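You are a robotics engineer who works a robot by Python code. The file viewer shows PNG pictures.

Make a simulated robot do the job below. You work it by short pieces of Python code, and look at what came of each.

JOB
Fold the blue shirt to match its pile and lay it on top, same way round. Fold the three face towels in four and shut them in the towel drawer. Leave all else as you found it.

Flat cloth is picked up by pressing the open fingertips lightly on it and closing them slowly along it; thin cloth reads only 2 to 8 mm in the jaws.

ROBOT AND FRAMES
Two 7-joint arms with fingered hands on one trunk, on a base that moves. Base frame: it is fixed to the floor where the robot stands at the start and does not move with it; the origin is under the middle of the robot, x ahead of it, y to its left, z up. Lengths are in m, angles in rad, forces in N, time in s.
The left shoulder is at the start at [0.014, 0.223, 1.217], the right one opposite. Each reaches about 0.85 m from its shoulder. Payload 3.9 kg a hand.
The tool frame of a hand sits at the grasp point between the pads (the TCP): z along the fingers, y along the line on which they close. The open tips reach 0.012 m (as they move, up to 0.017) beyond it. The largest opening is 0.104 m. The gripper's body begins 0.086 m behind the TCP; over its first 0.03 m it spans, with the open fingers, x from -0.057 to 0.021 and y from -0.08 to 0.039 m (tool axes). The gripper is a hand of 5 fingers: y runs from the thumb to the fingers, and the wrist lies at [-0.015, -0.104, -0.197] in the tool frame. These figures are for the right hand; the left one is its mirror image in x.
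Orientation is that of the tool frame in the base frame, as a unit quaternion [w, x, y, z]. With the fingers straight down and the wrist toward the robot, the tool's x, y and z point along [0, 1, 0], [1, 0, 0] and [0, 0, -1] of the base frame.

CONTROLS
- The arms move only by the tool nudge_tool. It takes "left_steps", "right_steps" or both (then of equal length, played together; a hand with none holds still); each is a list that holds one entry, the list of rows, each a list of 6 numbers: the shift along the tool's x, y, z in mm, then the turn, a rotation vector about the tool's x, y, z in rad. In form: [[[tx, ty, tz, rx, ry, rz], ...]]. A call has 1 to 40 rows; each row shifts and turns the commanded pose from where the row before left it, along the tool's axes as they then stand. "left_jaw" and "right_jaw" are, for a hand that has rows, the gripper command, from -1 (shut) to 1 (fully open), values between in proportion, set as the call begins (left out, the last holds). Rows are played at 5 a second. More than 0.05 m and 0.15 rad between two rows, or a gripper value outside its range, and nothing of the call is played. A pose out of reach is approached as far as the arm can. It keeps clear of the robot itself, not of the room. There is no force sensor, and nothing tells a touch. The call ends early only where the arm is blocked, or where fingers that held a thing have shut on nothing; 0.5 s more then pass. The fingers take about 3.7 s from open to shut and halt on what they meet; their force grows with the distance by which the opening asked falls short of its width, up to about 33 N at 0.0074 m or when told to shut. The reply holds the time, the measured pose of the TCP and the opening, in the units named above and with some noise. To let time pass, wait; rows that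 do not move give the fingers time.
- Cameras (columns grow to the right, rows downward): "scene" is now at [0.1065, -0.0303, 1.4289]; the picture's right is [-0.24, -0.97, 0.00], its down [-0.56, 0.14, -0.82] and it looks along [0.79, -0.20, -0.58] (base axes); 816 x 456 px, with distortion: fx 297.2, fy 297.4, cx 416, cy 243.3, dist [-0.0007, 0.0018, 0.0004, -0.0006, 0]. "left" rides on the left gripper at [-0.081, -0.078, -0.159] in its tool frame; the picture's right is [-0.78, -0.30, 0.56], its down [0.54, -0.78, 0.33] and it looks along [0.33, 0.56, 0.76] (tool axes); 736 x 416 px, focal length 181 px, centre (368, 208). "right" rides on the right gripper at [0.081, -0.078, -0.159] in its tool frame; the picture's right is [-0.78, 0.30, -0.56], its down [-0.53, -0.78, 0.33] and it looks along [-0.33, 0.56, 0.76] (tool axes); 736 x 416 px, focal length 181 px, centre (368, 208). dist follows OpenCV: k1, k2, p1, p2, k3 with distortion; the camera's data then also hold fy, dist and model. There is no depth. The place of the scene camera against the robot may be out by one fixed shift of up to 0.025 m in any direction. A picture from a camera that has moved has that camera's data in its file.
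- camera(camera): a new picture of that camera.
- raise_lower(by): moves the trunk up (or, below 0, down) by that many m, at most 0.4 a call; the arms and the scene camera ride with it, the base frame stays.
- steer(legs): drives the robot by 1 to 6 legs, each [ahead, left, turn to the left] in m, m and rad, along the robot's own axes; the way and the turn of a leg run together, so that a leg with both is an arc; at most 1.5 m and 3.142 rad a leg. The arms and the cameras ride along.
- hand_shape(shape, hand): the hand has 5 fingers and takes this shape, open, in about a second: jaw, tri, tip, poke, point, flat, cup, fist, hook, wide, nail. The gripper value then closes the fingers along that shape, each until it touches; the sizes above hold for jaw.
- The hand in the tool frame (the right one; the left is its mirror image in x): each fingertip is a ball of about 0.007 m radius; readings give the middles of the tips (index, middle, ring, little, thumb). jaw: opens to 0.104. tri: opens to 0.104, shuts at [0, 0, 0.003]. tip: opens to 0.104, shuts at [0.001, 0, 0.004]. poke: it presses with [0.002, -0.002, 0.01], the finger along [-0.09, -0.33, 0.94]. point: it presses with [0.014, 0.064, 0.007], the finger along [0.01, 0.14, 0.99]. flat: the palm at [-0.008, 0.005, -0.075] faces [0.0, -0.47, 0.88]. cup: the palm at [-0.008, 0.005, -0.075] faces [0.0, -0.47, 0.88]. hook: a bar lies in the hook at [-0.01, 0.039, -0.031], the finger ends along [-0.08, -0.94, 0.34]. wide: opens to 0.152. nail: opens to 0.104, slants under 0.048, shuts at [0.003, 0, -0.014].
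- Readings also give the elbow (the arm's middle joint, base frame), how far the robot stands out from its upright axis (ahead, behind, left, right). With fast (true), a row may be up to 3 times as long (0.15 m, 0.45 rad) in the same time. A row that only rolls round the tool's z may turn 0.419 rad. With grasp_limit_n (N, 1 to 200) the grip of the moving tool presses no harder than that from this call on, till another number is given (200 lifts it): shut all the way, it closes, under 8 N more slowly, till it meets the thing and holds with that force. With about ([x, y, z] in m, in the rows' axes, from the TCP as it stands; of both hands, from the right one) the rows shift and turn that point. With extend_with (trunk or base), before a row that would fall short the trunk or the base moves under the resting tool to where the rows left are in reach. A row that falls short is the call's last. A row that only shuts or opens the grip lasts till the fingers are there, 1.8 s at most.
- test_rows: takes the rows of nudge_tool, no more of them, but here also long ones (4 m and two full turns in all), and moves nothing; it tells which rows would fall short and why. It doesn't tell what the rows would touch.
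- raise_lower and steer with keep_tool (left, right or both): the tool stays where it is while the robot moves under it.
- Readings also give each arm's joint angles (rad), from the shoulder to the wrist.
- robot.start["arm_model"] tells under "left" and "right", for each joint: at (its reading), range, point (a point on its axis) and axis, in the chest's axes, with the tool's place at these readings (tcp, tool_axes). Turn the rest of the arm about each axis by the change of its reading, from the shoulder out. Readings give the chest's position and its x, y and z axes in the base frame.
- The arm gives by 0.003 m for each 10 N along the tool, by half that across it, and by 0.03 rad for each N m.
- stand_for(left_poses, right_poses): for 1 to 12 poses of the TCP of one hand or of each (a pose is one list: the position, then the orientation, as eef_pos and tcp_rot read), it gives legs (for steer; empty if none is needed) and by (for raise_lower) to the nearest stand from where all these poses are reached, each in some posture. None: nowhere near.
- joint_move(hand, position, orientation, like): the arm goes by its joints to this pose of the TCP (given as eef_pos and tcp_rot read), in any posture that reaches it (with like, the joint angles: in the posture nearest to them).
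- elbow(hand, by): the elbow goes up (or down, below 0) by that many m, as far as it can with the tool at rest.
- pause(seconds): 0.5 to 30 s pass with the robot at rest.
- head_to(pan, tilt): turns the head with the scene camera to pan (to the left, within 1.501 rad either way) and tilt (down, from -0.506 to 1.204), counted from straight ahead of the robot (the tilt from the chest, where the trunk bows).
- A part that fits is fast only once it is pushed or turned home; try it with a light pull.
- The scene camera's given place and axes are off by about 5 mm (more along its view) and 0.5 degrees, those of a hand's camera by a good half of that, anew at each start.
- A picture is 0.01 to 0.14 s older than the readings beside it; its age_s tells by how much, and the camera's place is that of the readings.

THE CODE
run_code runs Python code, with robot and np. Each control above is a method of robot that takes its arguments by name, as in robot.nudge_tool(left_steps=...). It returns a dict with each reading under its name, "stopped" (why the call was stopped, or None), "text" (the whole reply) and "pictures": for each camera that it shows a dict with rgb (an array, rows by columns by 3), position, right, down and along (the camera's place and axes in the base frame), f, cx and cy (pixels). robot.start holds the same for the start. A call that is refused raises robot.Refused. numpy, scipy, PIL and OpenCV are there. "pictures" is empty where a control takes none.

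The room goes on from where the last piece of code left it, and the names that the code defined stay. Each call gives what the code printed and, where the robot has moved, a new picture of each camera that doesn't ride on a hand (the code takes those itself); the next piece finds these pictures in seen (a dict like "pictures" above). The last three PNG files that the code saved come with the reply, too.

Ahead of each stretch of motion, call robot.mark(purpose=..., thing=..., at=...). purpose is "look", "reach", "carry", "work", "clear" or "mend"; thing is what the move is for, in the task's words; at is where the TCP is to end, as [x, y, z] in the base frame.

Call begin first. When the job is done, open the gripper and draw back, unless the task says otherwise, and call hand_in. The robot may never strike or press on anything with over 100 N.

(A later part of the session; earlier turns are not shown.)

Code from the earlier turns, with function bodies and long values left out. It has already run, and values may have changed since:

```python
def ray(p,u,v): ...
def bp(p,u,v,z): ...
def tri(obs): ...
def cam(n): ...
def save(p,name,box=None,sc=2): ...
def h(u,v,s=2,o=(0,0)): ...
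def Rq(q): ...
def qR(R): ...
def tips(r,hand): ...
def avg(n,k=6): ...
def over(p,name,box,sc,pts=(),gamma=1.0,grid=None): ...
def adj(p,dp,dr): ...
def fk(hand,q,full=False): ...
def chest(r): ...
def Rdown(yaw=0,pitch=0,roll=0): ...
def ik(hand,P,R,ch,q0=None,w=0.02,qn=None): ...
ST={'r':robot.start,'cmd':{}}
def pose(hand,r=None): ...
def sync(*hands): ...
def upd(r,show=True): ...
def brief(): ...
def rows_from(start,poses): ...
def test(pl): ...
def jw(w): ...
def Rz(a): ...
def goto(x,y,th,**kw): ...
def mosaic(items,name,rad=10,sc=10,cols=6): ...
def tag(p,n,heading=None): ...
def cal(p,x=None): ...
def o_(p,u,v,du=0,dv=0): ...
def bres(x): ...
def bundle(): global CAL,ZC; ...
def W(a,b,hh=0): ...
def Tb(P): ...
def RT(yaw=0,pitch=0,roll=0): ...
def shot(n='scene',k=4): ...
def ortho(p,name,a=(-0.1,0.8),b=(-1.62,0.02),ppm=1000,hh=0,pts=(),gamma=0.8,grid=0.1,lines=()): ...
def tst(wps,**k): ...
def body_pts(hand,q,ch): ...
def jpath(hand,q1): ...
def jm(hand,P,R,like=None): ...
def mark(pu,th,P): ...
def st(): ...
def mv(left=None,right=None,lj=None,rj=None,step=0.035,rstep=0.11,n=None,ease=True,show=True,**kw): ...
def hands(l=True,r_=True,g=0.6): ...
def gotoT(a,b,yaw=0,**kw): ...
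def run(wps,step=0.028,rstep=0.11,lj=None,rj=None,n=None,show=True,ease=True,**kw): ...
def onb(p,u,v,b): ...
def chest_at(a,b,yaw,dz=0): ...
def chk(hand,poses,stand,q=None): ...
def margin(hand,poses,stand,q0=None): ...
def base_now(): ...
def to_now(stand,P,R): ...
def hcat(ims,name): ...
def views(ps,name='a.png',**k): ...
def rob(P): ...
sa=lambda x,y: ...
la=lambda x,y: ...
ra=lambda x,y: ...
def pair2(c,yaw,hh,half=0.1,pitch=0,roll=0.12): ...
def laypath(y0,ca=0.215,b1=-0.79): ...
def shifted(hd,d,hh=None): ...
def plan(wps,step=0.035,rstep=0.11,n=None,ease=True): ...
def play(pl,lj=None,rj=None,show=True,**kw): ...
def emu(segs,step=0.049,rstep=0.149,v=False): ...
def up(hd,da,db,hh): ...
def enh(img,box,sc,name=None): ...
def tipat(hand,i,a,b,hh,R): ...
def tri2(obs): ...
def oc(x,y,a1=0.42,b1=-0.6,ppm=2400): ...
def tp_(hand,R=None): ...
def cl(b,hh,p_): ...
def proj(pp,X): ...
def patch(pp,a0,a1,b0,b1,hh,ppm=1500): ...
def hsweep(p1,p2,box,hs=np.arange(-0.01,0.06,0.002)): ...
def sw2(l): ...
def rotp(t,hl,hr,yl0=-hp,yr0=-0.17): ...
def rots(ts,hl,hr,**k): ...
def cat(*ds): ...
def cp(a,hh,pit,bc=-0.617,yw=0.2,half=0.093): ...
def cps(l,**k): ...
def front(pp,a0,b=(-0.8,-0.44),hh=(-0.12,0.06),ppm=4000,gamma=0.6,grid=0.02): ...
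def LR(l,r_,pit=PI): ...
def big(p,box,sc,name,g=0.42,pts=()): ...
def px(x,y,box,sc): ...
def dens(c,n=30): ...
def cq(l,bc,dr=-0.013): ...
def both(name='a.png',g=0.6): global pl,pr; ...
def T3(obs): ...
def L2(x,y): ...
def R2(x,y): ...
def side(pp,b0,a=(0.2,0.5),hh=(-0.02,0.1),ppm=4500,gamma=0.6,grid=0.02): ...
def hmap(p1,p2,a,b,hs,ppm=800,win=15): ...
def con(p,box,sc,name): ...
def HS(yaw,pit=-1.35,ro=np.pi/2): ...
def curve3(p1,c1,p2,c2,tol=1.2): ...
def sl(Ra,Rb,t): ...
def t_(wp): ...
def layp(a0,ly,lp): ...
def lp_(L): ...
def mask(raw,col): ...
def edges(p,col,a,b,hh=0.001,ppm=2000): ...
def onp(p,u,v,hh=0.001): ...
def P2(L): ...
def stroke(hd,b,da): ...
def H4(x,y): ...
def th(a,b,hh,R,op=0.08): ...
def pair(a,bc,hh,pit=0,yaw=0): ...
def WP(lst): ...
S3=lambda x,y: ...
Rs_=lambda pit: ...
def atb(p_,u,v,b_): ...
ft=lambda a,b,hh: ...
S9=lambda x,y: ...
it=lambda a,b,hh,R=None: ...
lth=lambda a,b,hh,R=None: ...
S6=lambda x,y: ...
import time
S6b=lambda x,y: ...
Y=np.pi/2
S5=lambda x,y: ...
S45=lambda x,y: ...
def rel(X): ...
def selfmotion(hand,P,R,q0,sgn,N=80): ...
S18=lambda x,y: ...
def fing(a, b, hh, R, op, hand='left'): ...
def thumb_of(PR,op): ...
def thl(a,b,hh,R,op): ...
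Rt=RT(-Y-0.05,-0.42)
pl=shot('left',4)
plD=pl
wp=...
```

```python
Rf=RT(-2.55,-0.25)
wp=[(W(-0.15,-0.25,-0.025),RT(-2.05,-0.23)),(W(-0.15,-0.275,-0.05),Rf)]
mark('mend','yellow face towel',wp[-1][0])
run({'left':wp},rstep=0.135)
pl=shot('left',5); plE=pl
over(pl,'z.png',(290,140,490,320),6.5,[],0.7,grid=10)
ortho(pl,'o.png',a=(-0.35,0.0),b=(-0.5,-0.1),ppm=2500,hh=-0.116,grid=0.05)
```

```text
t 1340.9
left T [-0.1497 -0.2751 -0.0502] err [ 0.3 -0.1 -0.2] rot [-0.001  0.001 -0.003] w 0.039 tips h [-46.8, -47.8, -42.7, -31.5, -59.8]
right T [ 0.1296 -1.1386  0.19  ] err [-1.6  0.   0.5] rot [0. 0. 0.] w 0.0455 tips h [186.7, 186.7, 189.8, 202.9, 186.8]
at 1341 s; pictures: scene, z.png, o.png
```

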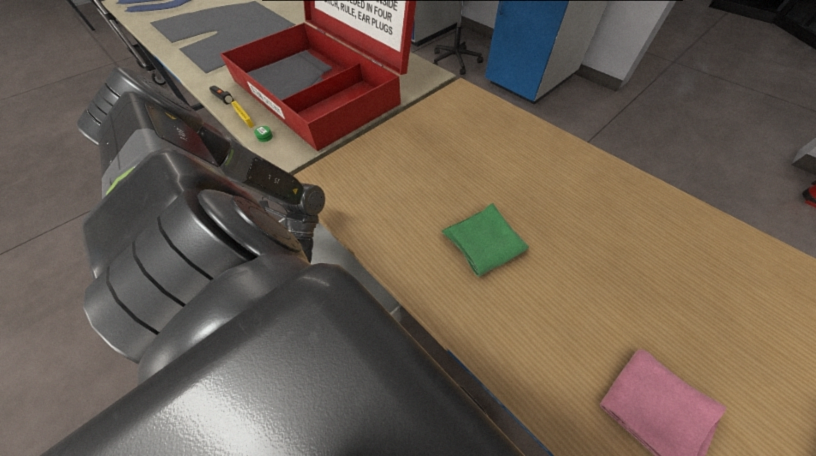

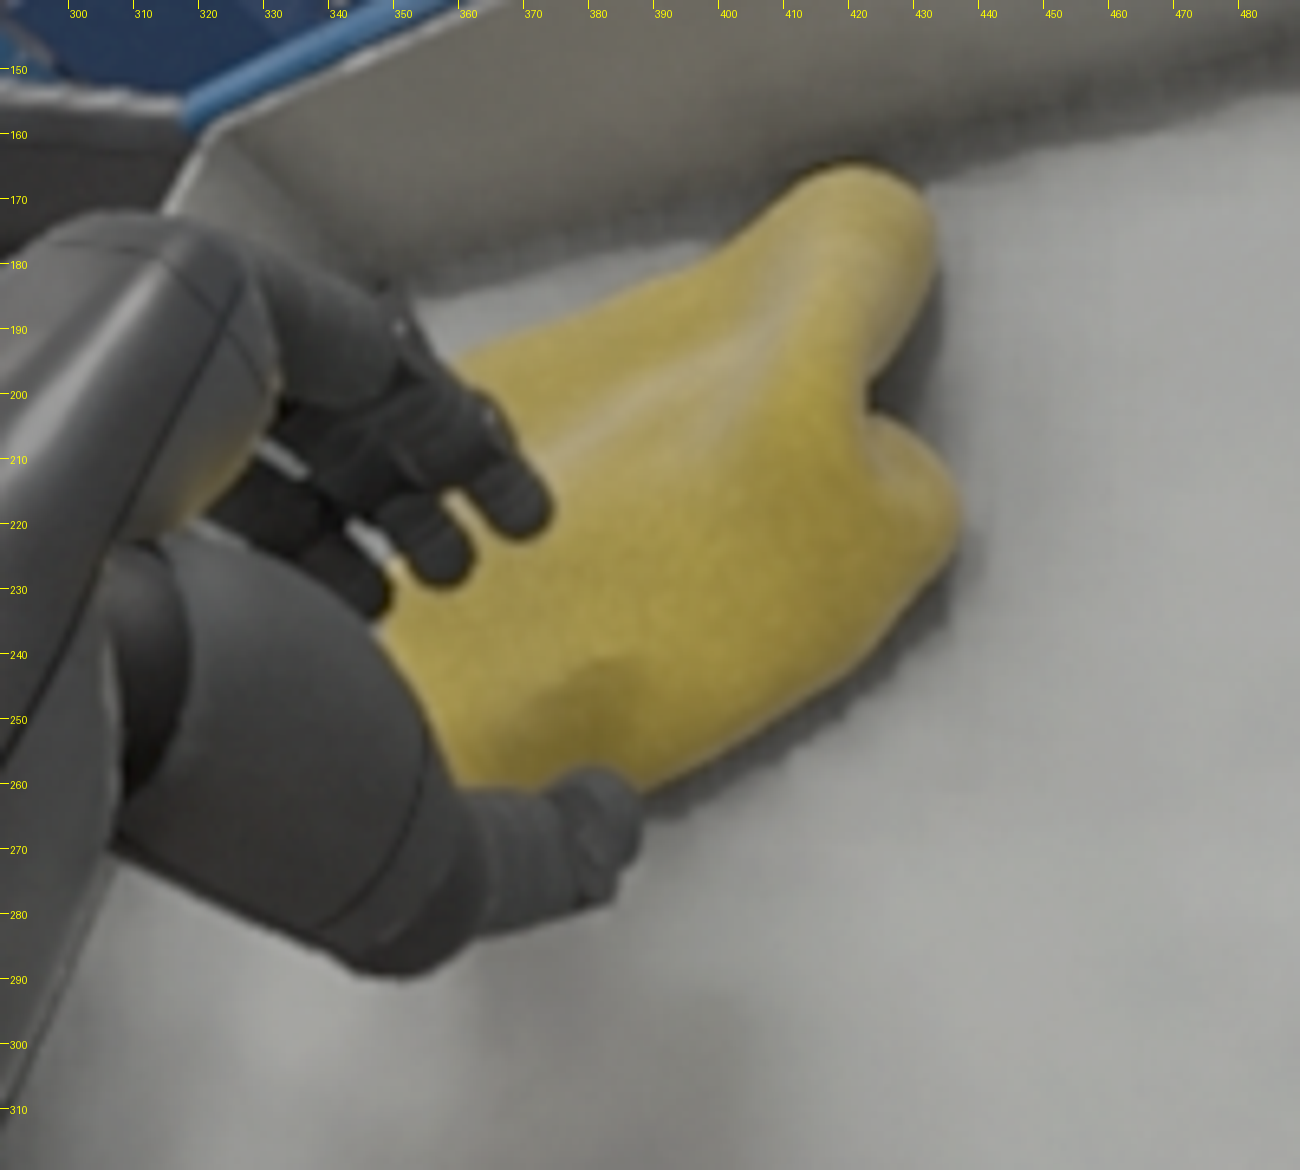

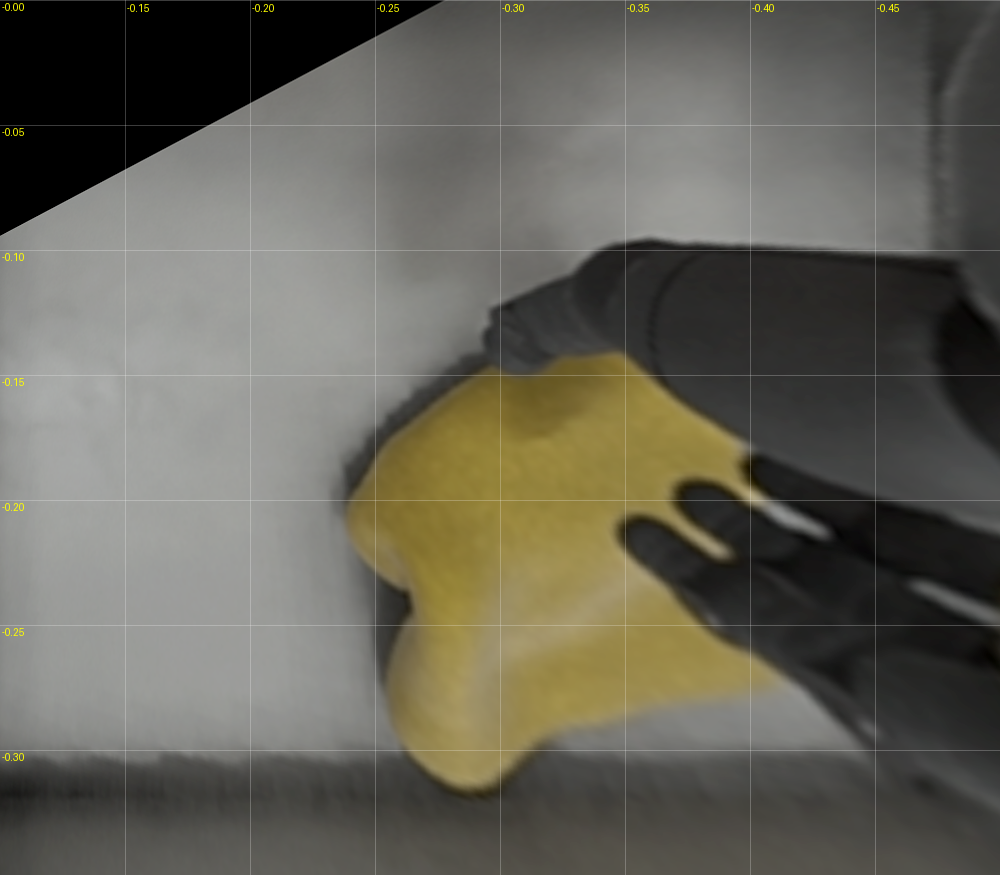

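```python
for x in curve3(plD,[(488,209),(470,217),(458,221),(450,223),(443,226),(437,230)],plE,[(433.5,176),(432,184),(427,193),(423,198),(422,205),(424,213),(428,219)]): print(x)
for x in curve3(plD,[(451,225),(451.5,232),(448,241),(440,246.5),(425,246),(410,241),(395,234)],plE,[(424,203),(432,208),(437,217),(434,226),(420,243),(405,252),(389,261)]): print(x)
```

```text
((488, 209), [-0.312, -0.347, -0.282], 0.0)
((470, 217), [-0.259, -0.252, -0.108], 0.0)
((458, 221), [-0.244, -0.251, -0.101], 0.0)
((450, 223), [-0.234, -0.251, -0.096], 0.0)
((443, 226), [-0.225, -0.247, -0.087], 0.0)
((437, 230), [-0.217, -0.239, -0.074], 0.0)
((451, 225), [-0.233, -0.258, -0.113], 0.0)
((451.5, 232), [-0.228, -0.25, -0.117], 0.1)
((448, 241), [-0.216, -0.248, -0.132], 0.0)
((440, 246.5), [-0.206, -0.233, -0.105], 1.4)
((425, 246), [-0.196, -0.224, -0.067], 0.2)
((410, 241), [-0.166, -0.271, -0.118], 0.1)
((395, 234), [-0.147, -0.295, -0.116], 0.5)
at 1341 s; pictures: none, as the robot has not moved
```

```python
R6_=RT(-Y-0.2,-0.45)
wp=[thl(-0.185,-0.215,-0.055,RT(-2.05,-0.37),0.05),thl(-0.211,-0.213,-0.09,R6_,0.05),thl(-0.215,-0.236,-0.105,R6_,0.05)]
mark('mend','yellow face towel',wp[-1][0])
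run({'left':wp},lj=0.05,rstep=0.125)
pl=shot('left',4)
over(pl,'z.png',(310,170,490,320),7.5,[],0.8,grid=10)
```

```text
t 1343.3
left T [-0.2208 -0.2637 -0.088 ] err [-0.1  0.6 -0.3] rot [ 0.    -0.002 -0.001] w 0.0486 tips h [-77.7, -77.6, -73.3, -61.6, -104.8]
right T [ 0.1296 -1.1384  0.19  ] err [-1.6  0.2  0.5] rot [0. 0. 0.] w 0.0455 tips h [186.7, 186.7, 189.8, 202.9, 186.8]
at 1343 s; pictures: scene, z.png
```

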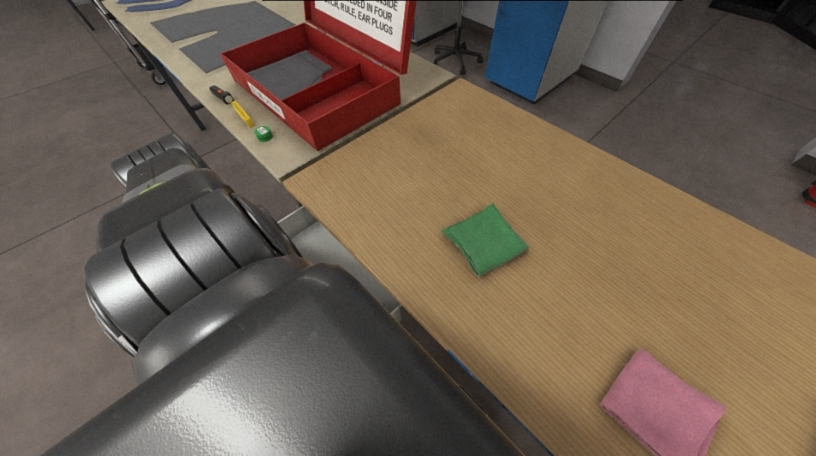

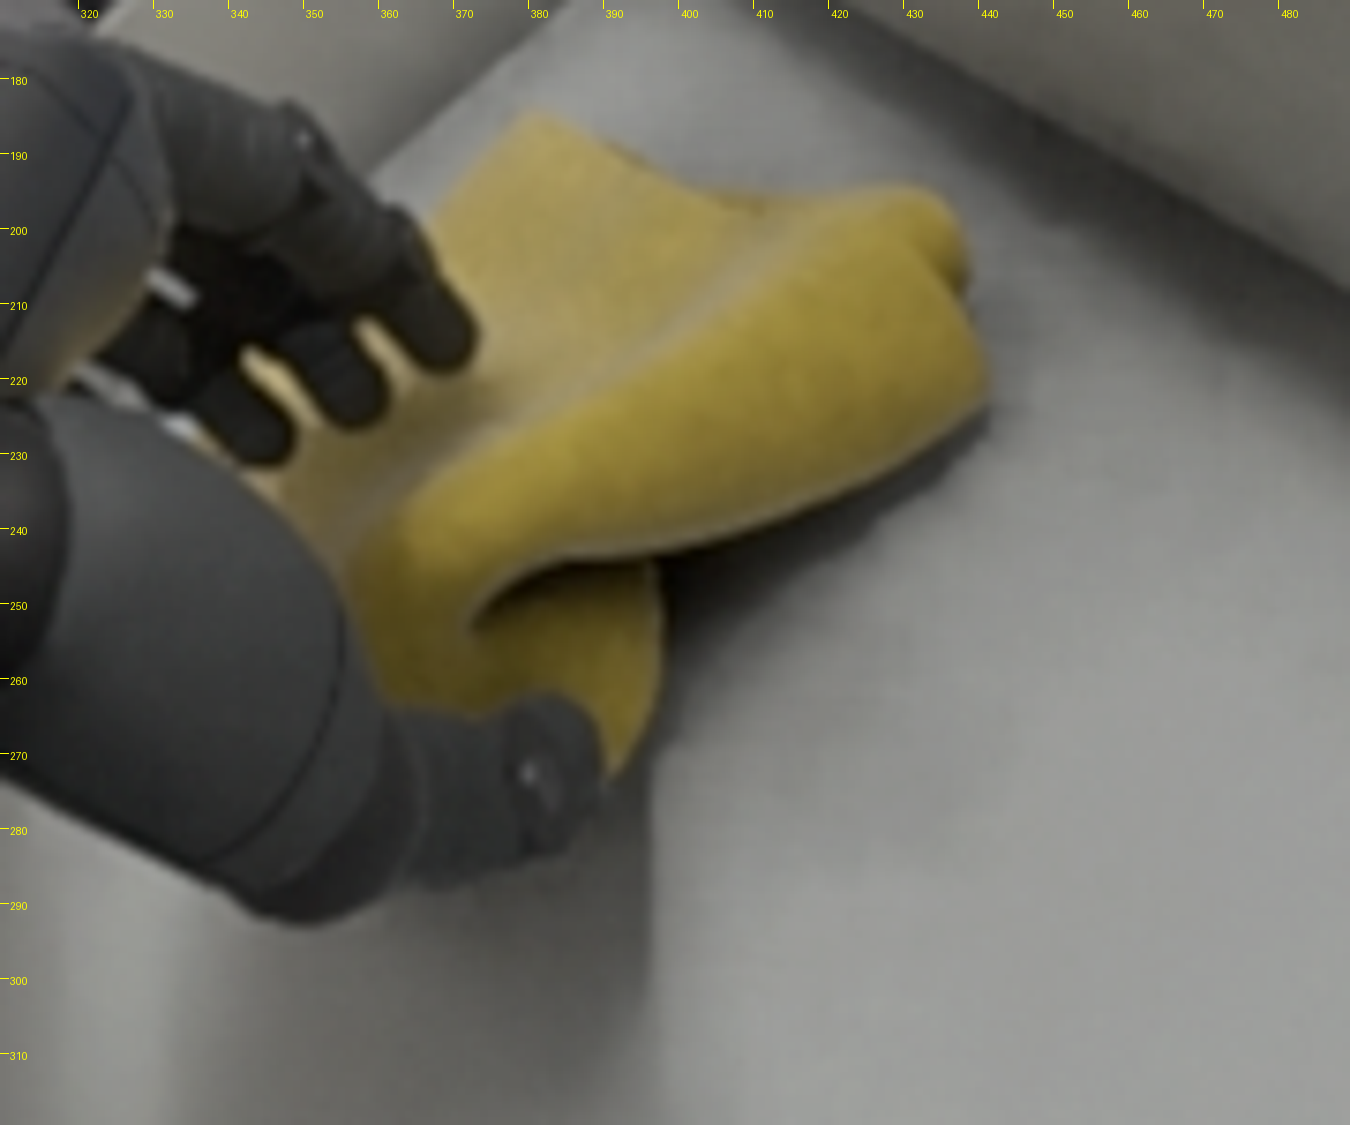

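```python
P0,R0=ST['cmd']['left']; yh=R0[:,1].copy(); yh[2]=0; yh/=np.linalg.norm(yh)
P1=P0+0.011*yh+[0,0,-0.003]
mv(left=[(P1,R0)],n=8,ease=False,lj=0.007)
R7_=RT(-Y-0.1,-0.05)
wp=[(W(-0.222,-0.285,-0.04),RT(-Y-0.18,-0.38)),(W(-0.215,-0.275,0.025),RT(-Y-0.13,-0.2)),(W(-0.205,-0.23,0.06),R7_)]
run({'left':wp},step=0.022)
time.sleep(1.0)
pl=shot('left',4); plF=pl
over(pl,'z.png',(310,160,500,340),7,[],0.7,grid=10)
print(ST['r']['left_fingertips'])
```

```text
t 1345.4
left T [-0.2228 -0.2747 -0.09  ] err [0.2 0.3 0.7] rot [ 0.    -0.002 -0.001] w 0.0078 tips h [-88.5, -88.8, -88.7, -75.7, -97.7]
right T [ 0.1296 -1.1386  0.19  ] err [-1.6  0.   0.5] rot [0. 0. 0.] w 0.0455 tips h [186.7, 186.7, 189.8, 202.9, 186.8]
t 1348.0
left T [-0.205  -0.2295  0.0601] err [-0.   0.5  0.1] rot [-0.    -0.    -0.003] w 0.0047 tips h [56.1, 56.8, 60.3, 73.1, 55.4]
right T [ 0.1296 -1.1385  0.19  ] err [-1.6  0.1  0.5] rot [0. 0. 0.] w 0.0455 tips h [186.7, 186.7, 189.8, 202.9, 186.8]
[[-0.0059, 0.0109, 0.0046], [0.0117, 0.0117, 0.0039], [0.0278, 0.0032, 0.0], [0.0424, 0.0058, -0.0127], [-0.0022, -0.0163, 0.0039]]
at 1349 s; pictures: scene, z.png
```

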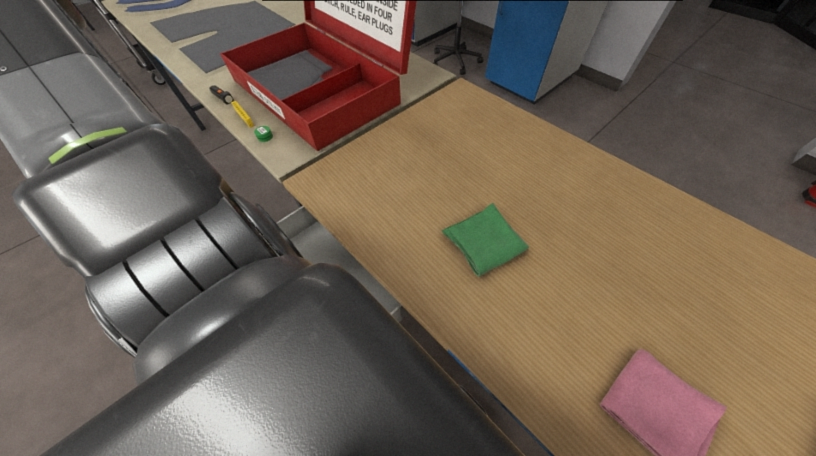

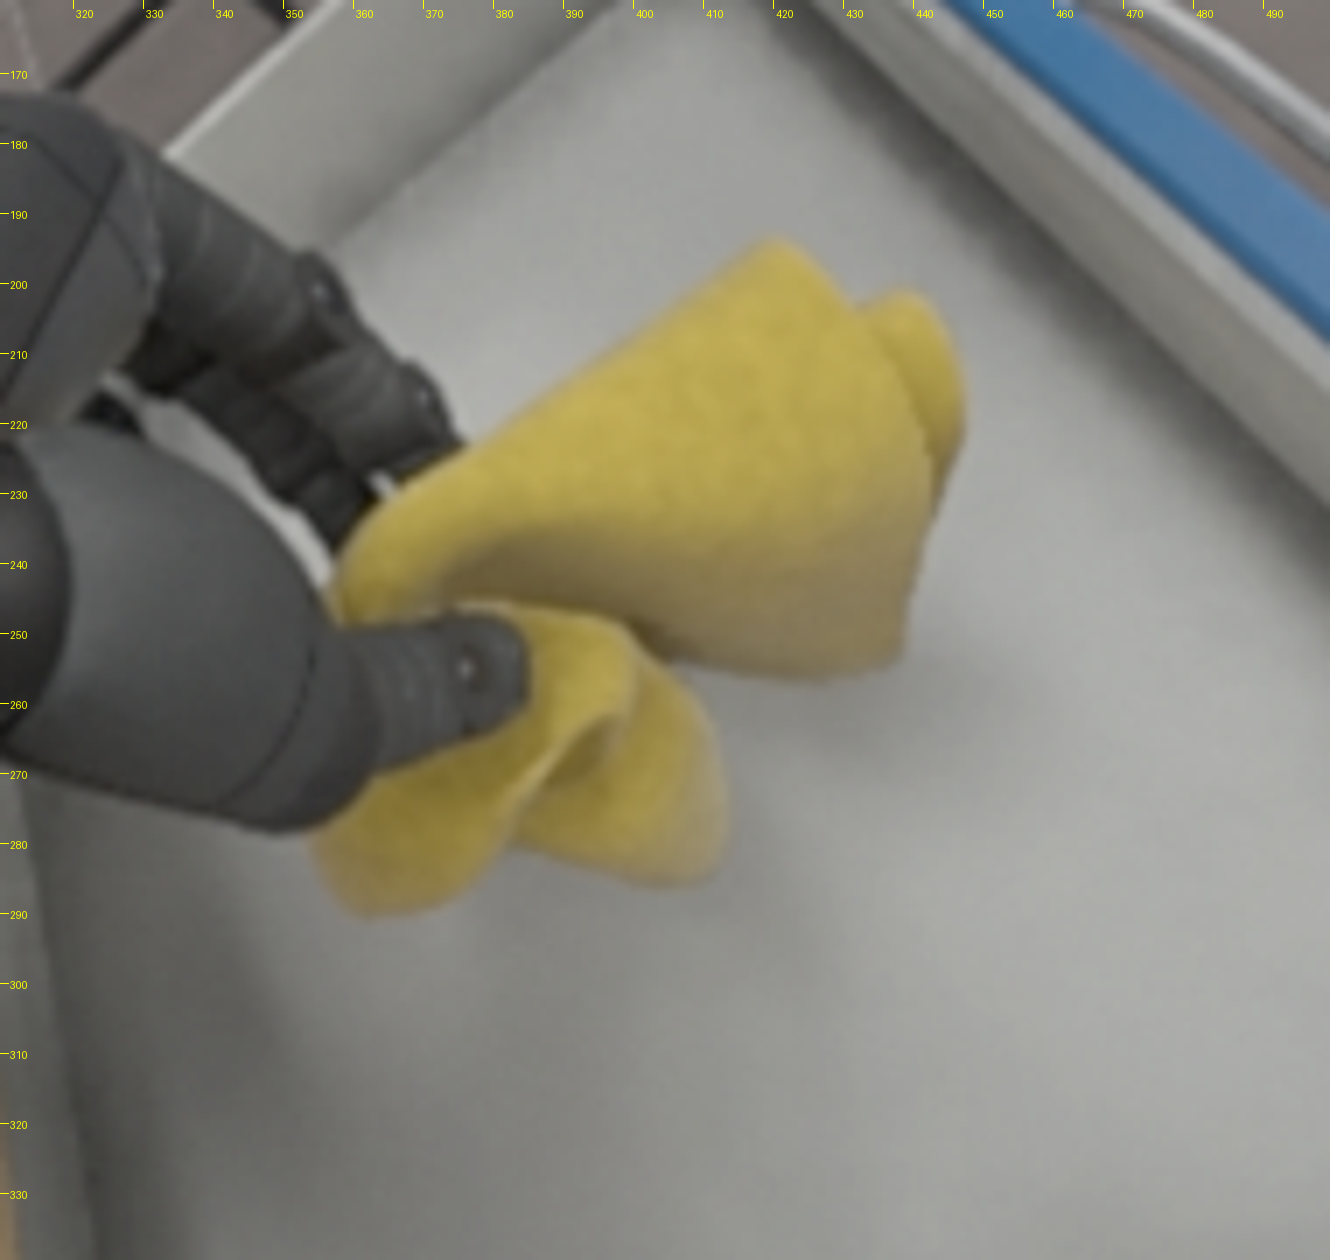

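```python
R8_=RT(-Y-0.1,0.32)
wp=[(W(-0.215,-0.165,0.055),RT(-Y-0.1,0.2)),(W(-0.22,-0.142,0.042),R8_),(W(-0.221,-0.165,0.014),R8_),(W(-0.221,-0.205,-0.018),R8_)]
nx=[(W(-0.221,-0.24,-0.055),R8_),(W(-0.221,-0.265,-0.085),R8_)]
print(t_({'left':wp+nx}))
mark('mend','yellow face towel',nx[-1][0])
run({'left':wp[:2]},n=6,show=False)
run({'left':wp[2:]},n=6)
pl=shot('left',4)
over(pl,'z.png',(310,160,540,390),5.8,[],0.7,grid=10)
```

```text
(12, 'every row is in reach')
t 1353.2
left T [-0.2205 -0.2049 -0.0181] err [ 0.5  0.1 -0.1] rot [ 0.    -0.001 -0.001] w 0.0047 tips h [-25.9, -25.5, -19.1, -7.9, -16.7]
right T [ 0.1295 -1.1386  0.19  ] err [-1.7 -0.   0.5] rot [0. 0. 0.] w 0.0455 tips h [186.7, 186.7, 189.8, 202.9, 186.8]
at 1353 s; pictures: scene, z.png
```

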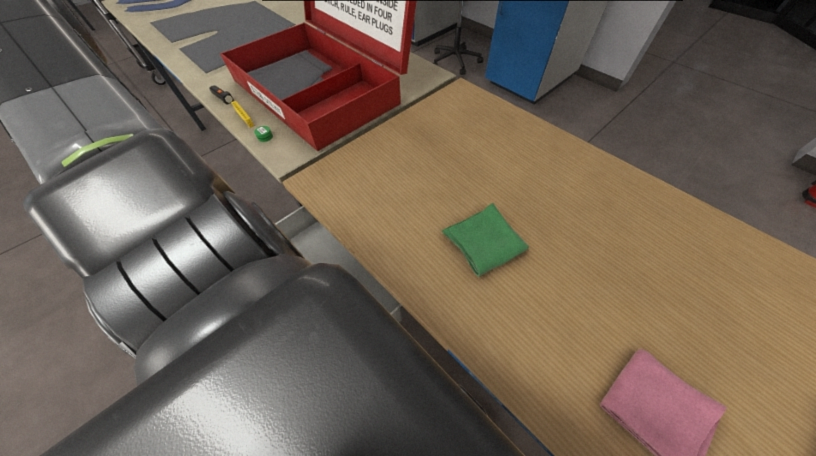

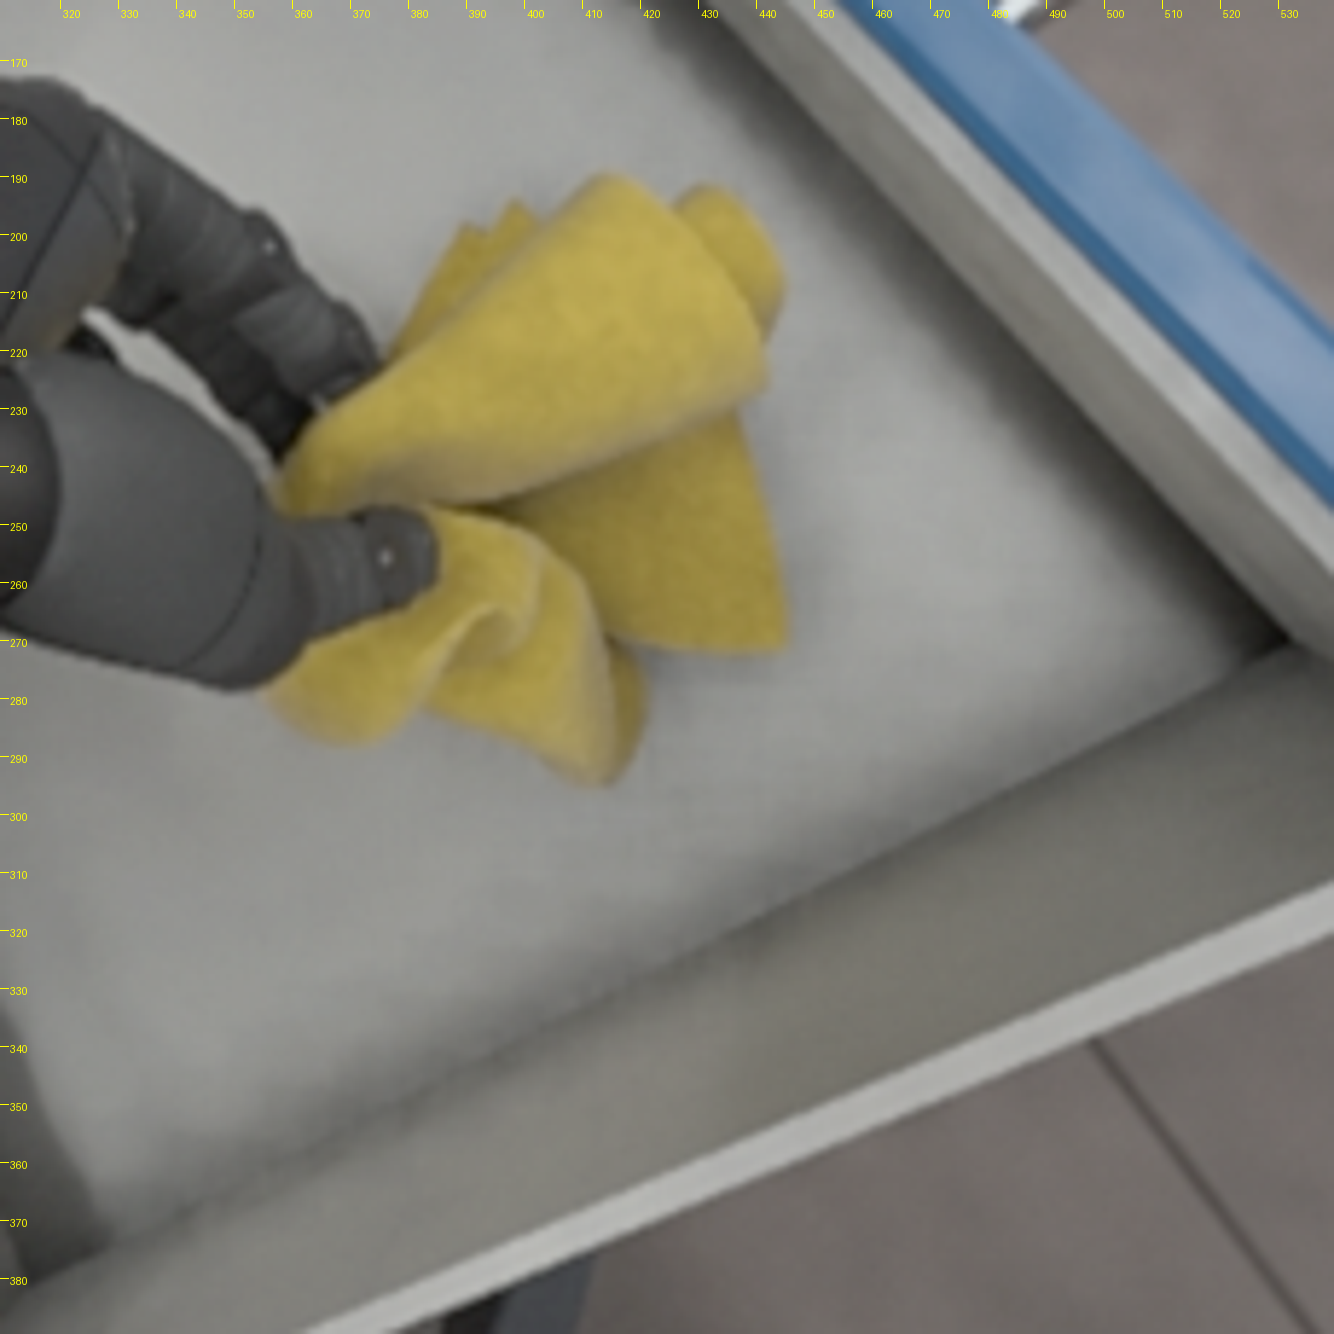

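```python
print([onp(pl,*q,-0.122).tolist() for q in [(398,195),(390,199),(445,271)]])
Rw=RT(-Y-0.05,0.3)
for bo in (0.0,0.02,0.035):
    up=[(W(-0.221,-0.195,0.05),R8_),(W(-0.22,-0.15,0.125),Rw),(W(-0.215,-0.05,0.135),Rw),(W(-0.215,bo,0.10),Rw),(W(-0.215,bo,0.03),Rw)]
    wipe=[(W(-0.217,-0.06,0.0),Rw),(W(-0.22,-0.14,-0.015),Rw),(W(-0.221,-0.20,-0.05),Rw),(W(-0.221,-0.24,-0.085),Rw)]
    print(bo,t_({'left':up+wipe}))
```

```text
[[-0.2573, -0.2561, -0.122], [-0.243, -0.2594, -0.122], [-0.2448, -0.1269, -0.122]]
0.0 (26, 'every row is in reach')
0.02 (27, 'every row is in reach')
0.035 (28, 'left hand would fall short: row 16 (row 16: joint 4 at its end (1 is at the shoulder); short by 0.023 m and 0.0 rad; another posture of the arm reaches the last pose')
at 1353 s; pictures: scene
```

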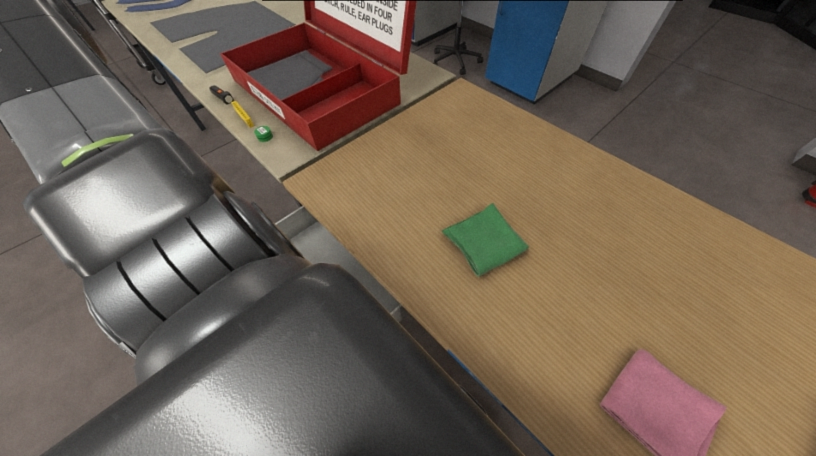

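```python
bo=0.008
up=[(W(-0.221,-0.195,0.05),R8_),(W(-0.22,-0.16,0.122),Rw),(W(-0.215,-0.05,0.135),Rw),(W(-0.212,bo,0.105),Rw),(W(-0.212,bo,0.035),Rw)]
run({'left':up},step=0.028,show=False)
time.sleep(0.6)
pl=shot('left',3); A=over(pl,None,(300,150,540,370),3.1,[],0.7)
print(Tb(pose('left')[0]))
A.save('z.png')
```

```text
[-0.211   0.0079  0.0351]
at 1358 s; pictures: scene, z.png
```

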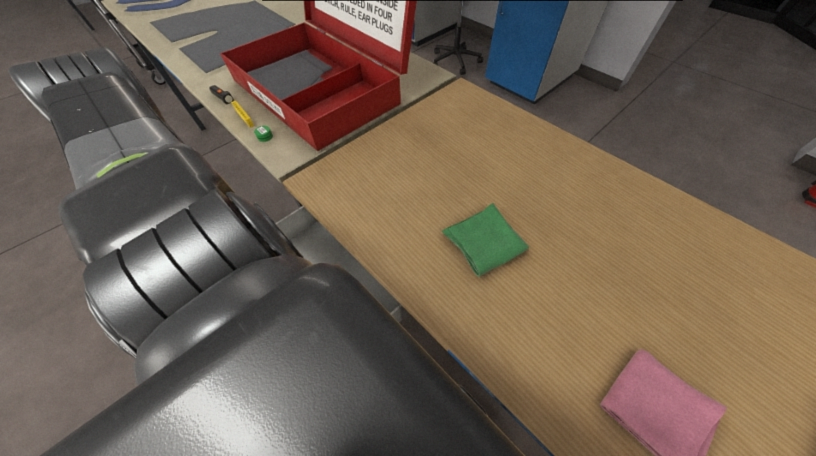

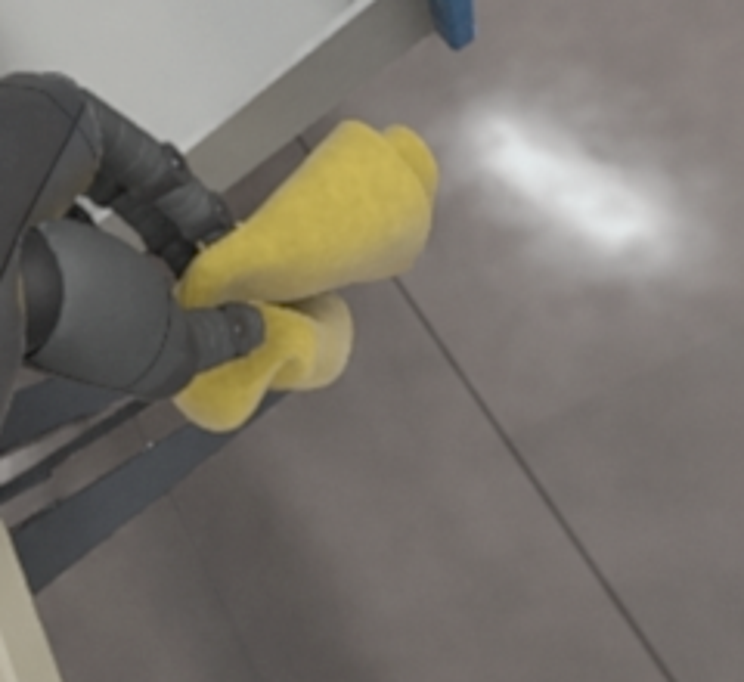

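```python
wipe=[(W(-0.214,-0.045,0.018),Rw),(W(-0.217,-0.11,0.0),Rw),(W(-0.219,-0.155,-0.022),Rw)]
run({'left':wipe},step=0.02)
pl=shot('left',4)
over(pl,'z.png',(310,160,540,390),5.8,[],0.7,grid=10)
```

```text
t 1360.8
left T [-0.219  -0.155  -0.0207] err [0.  0.  1.3] rot [ 0.002  0.001 -0.004] w 0.0047 tips h [-28.3, -27.9, -21.7, -10.3, -20.3]
right T [ 0.1296 -1.1385  0.1901] err [-1.6  0.1  0.6] rot [0. 0. 0.] w 0.0455 tips h [186.8, 186.8, 189.9, 203.0, 186.9]
at 1362 s; pictures: scene, z.png
```

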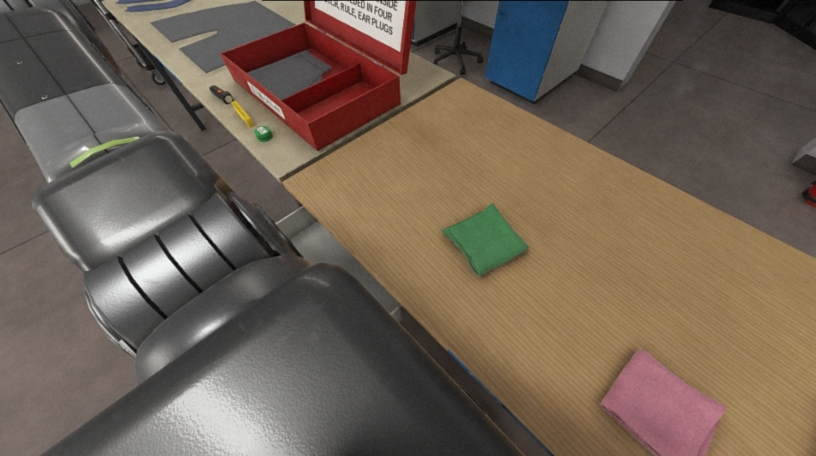

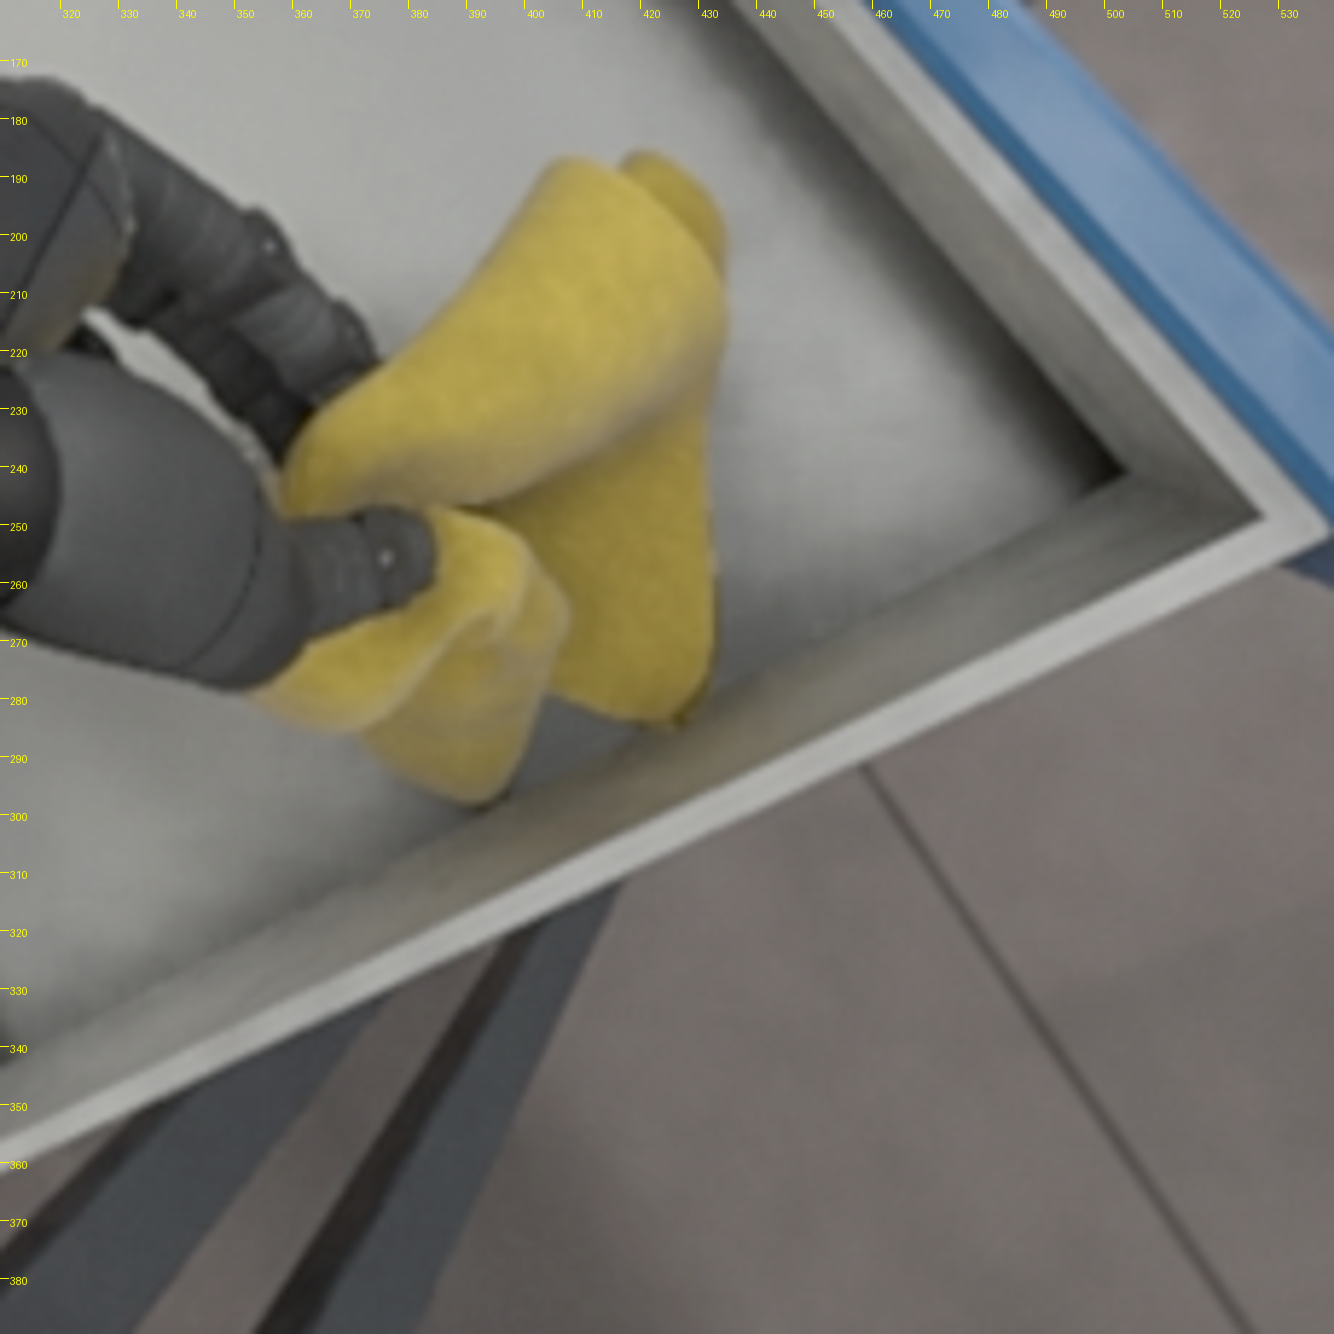

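```python
Rw2=RT(-Y-0.05,0.45)
run({'left':[(W(-0.22,-0.195,-0.048),RT(-Y-0.05,0.38)),(W(-0.22,-0.228,-0.082),Rw2)]},n=6)
pl=shot('left',4)
over(pl,'z.png',(310,160,540,390),5.8,[],0.7,grid=10)
```

```text
t 1364.0
left T [-0.2198 -0.2277 -0.0818] err [0.2 0.3 0.2] rot [-0.001  0.002 -0.005] w 0.0047 tips h [-90.7, -90.4, -83.2, -72.9, -79.0]
right T [ 0.1296 -1.1386  0.1899] err [-1.6  0.   0.4] rot [0. 0. 0.] w 0.0455 tips h [186.6, 186.6, 189.7, 202.8, 186.7]
at 1364 s; pictures: scene, z.png
```

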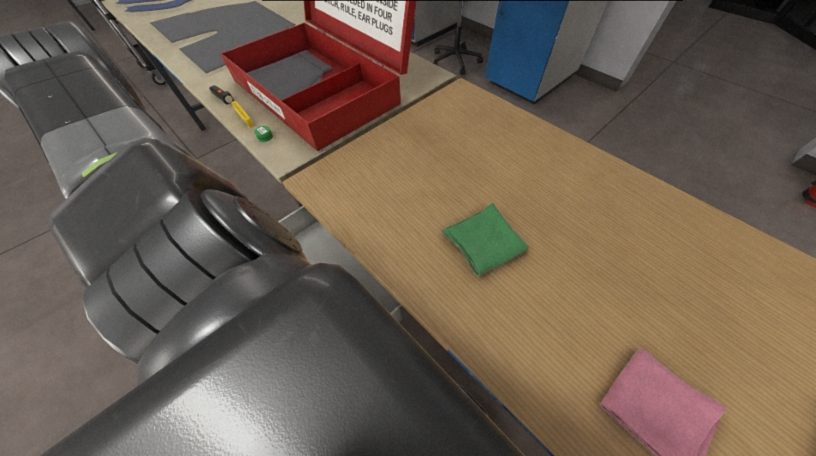

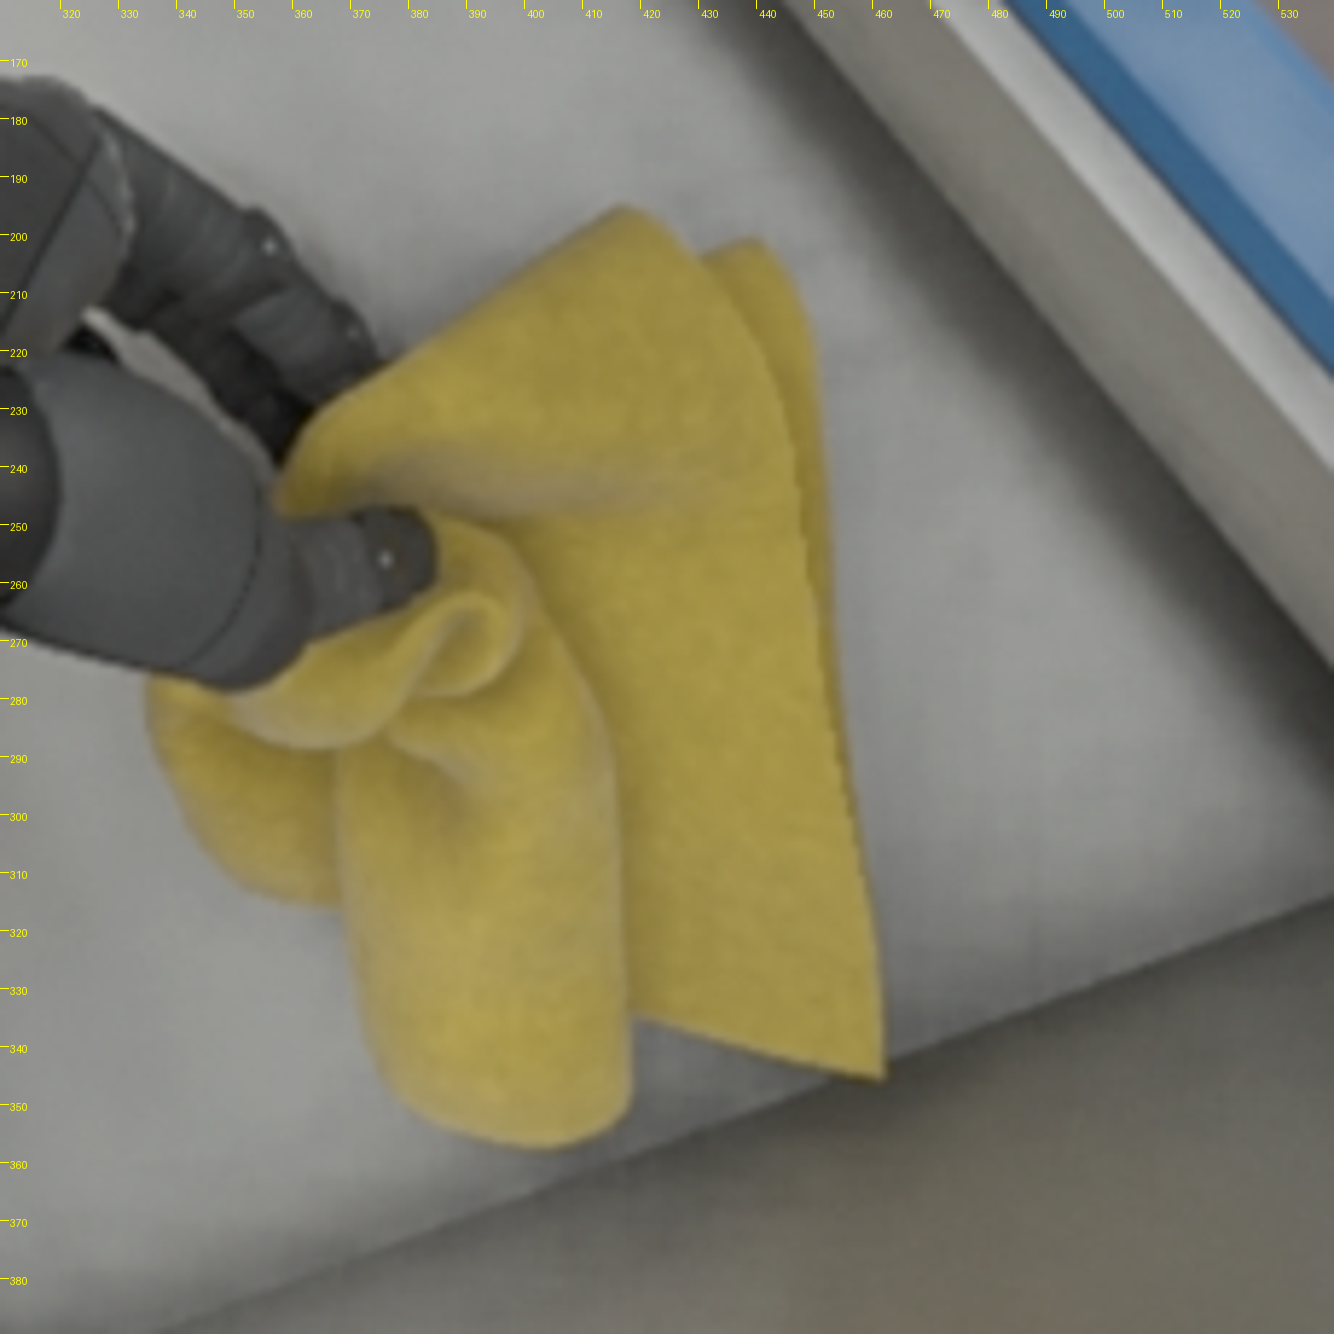

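```python
run({'left':[(W(-0.226,-0.258,-0.086),Rw2)]},n=3,show=False)
mv(left=[(W(-0.226,-0.262,-0.079),Rw2)],n=6,ease=False,lj=0.04,show=False)
run({'left':[(W(-0.226,-0.29,-0.07),Rw2),(W(-0.215,-0.295,-0.03),RT(-Y,0.3)),(W(-0.19,-0.28,0.01),RT(-Y,0.1))]},n=7)
pl=shot('left',4); plG=pl
over(pl,'z.png',(330,170,550,390),6,[],0.7,grid=10)
ortho(pl,'o.png',a=(-0.35,0.0),b=(-0.4,-0.05),ppm=2500,hh=-0.116,grid=0.05)
```

```text
t 1370.3
left T [-0.1902 -0.2797  0.0105] err [-0.2  0.3  0.5] rot [ 0.004 -0.001 -0.003] w 0.0398 tips h [4.3, 3.4, 7.1, 19.3, 10.5]
right T [ 0.1294 -1.1388  0.1899] err [-1.8 -0.2  0.4] rot [0. 0. 0.] w 0.0455 tips h [186.6, 186.6, 189.7, 202.8, 186.7]
at 1370 s; pictures: scene, z.png, o.png
```

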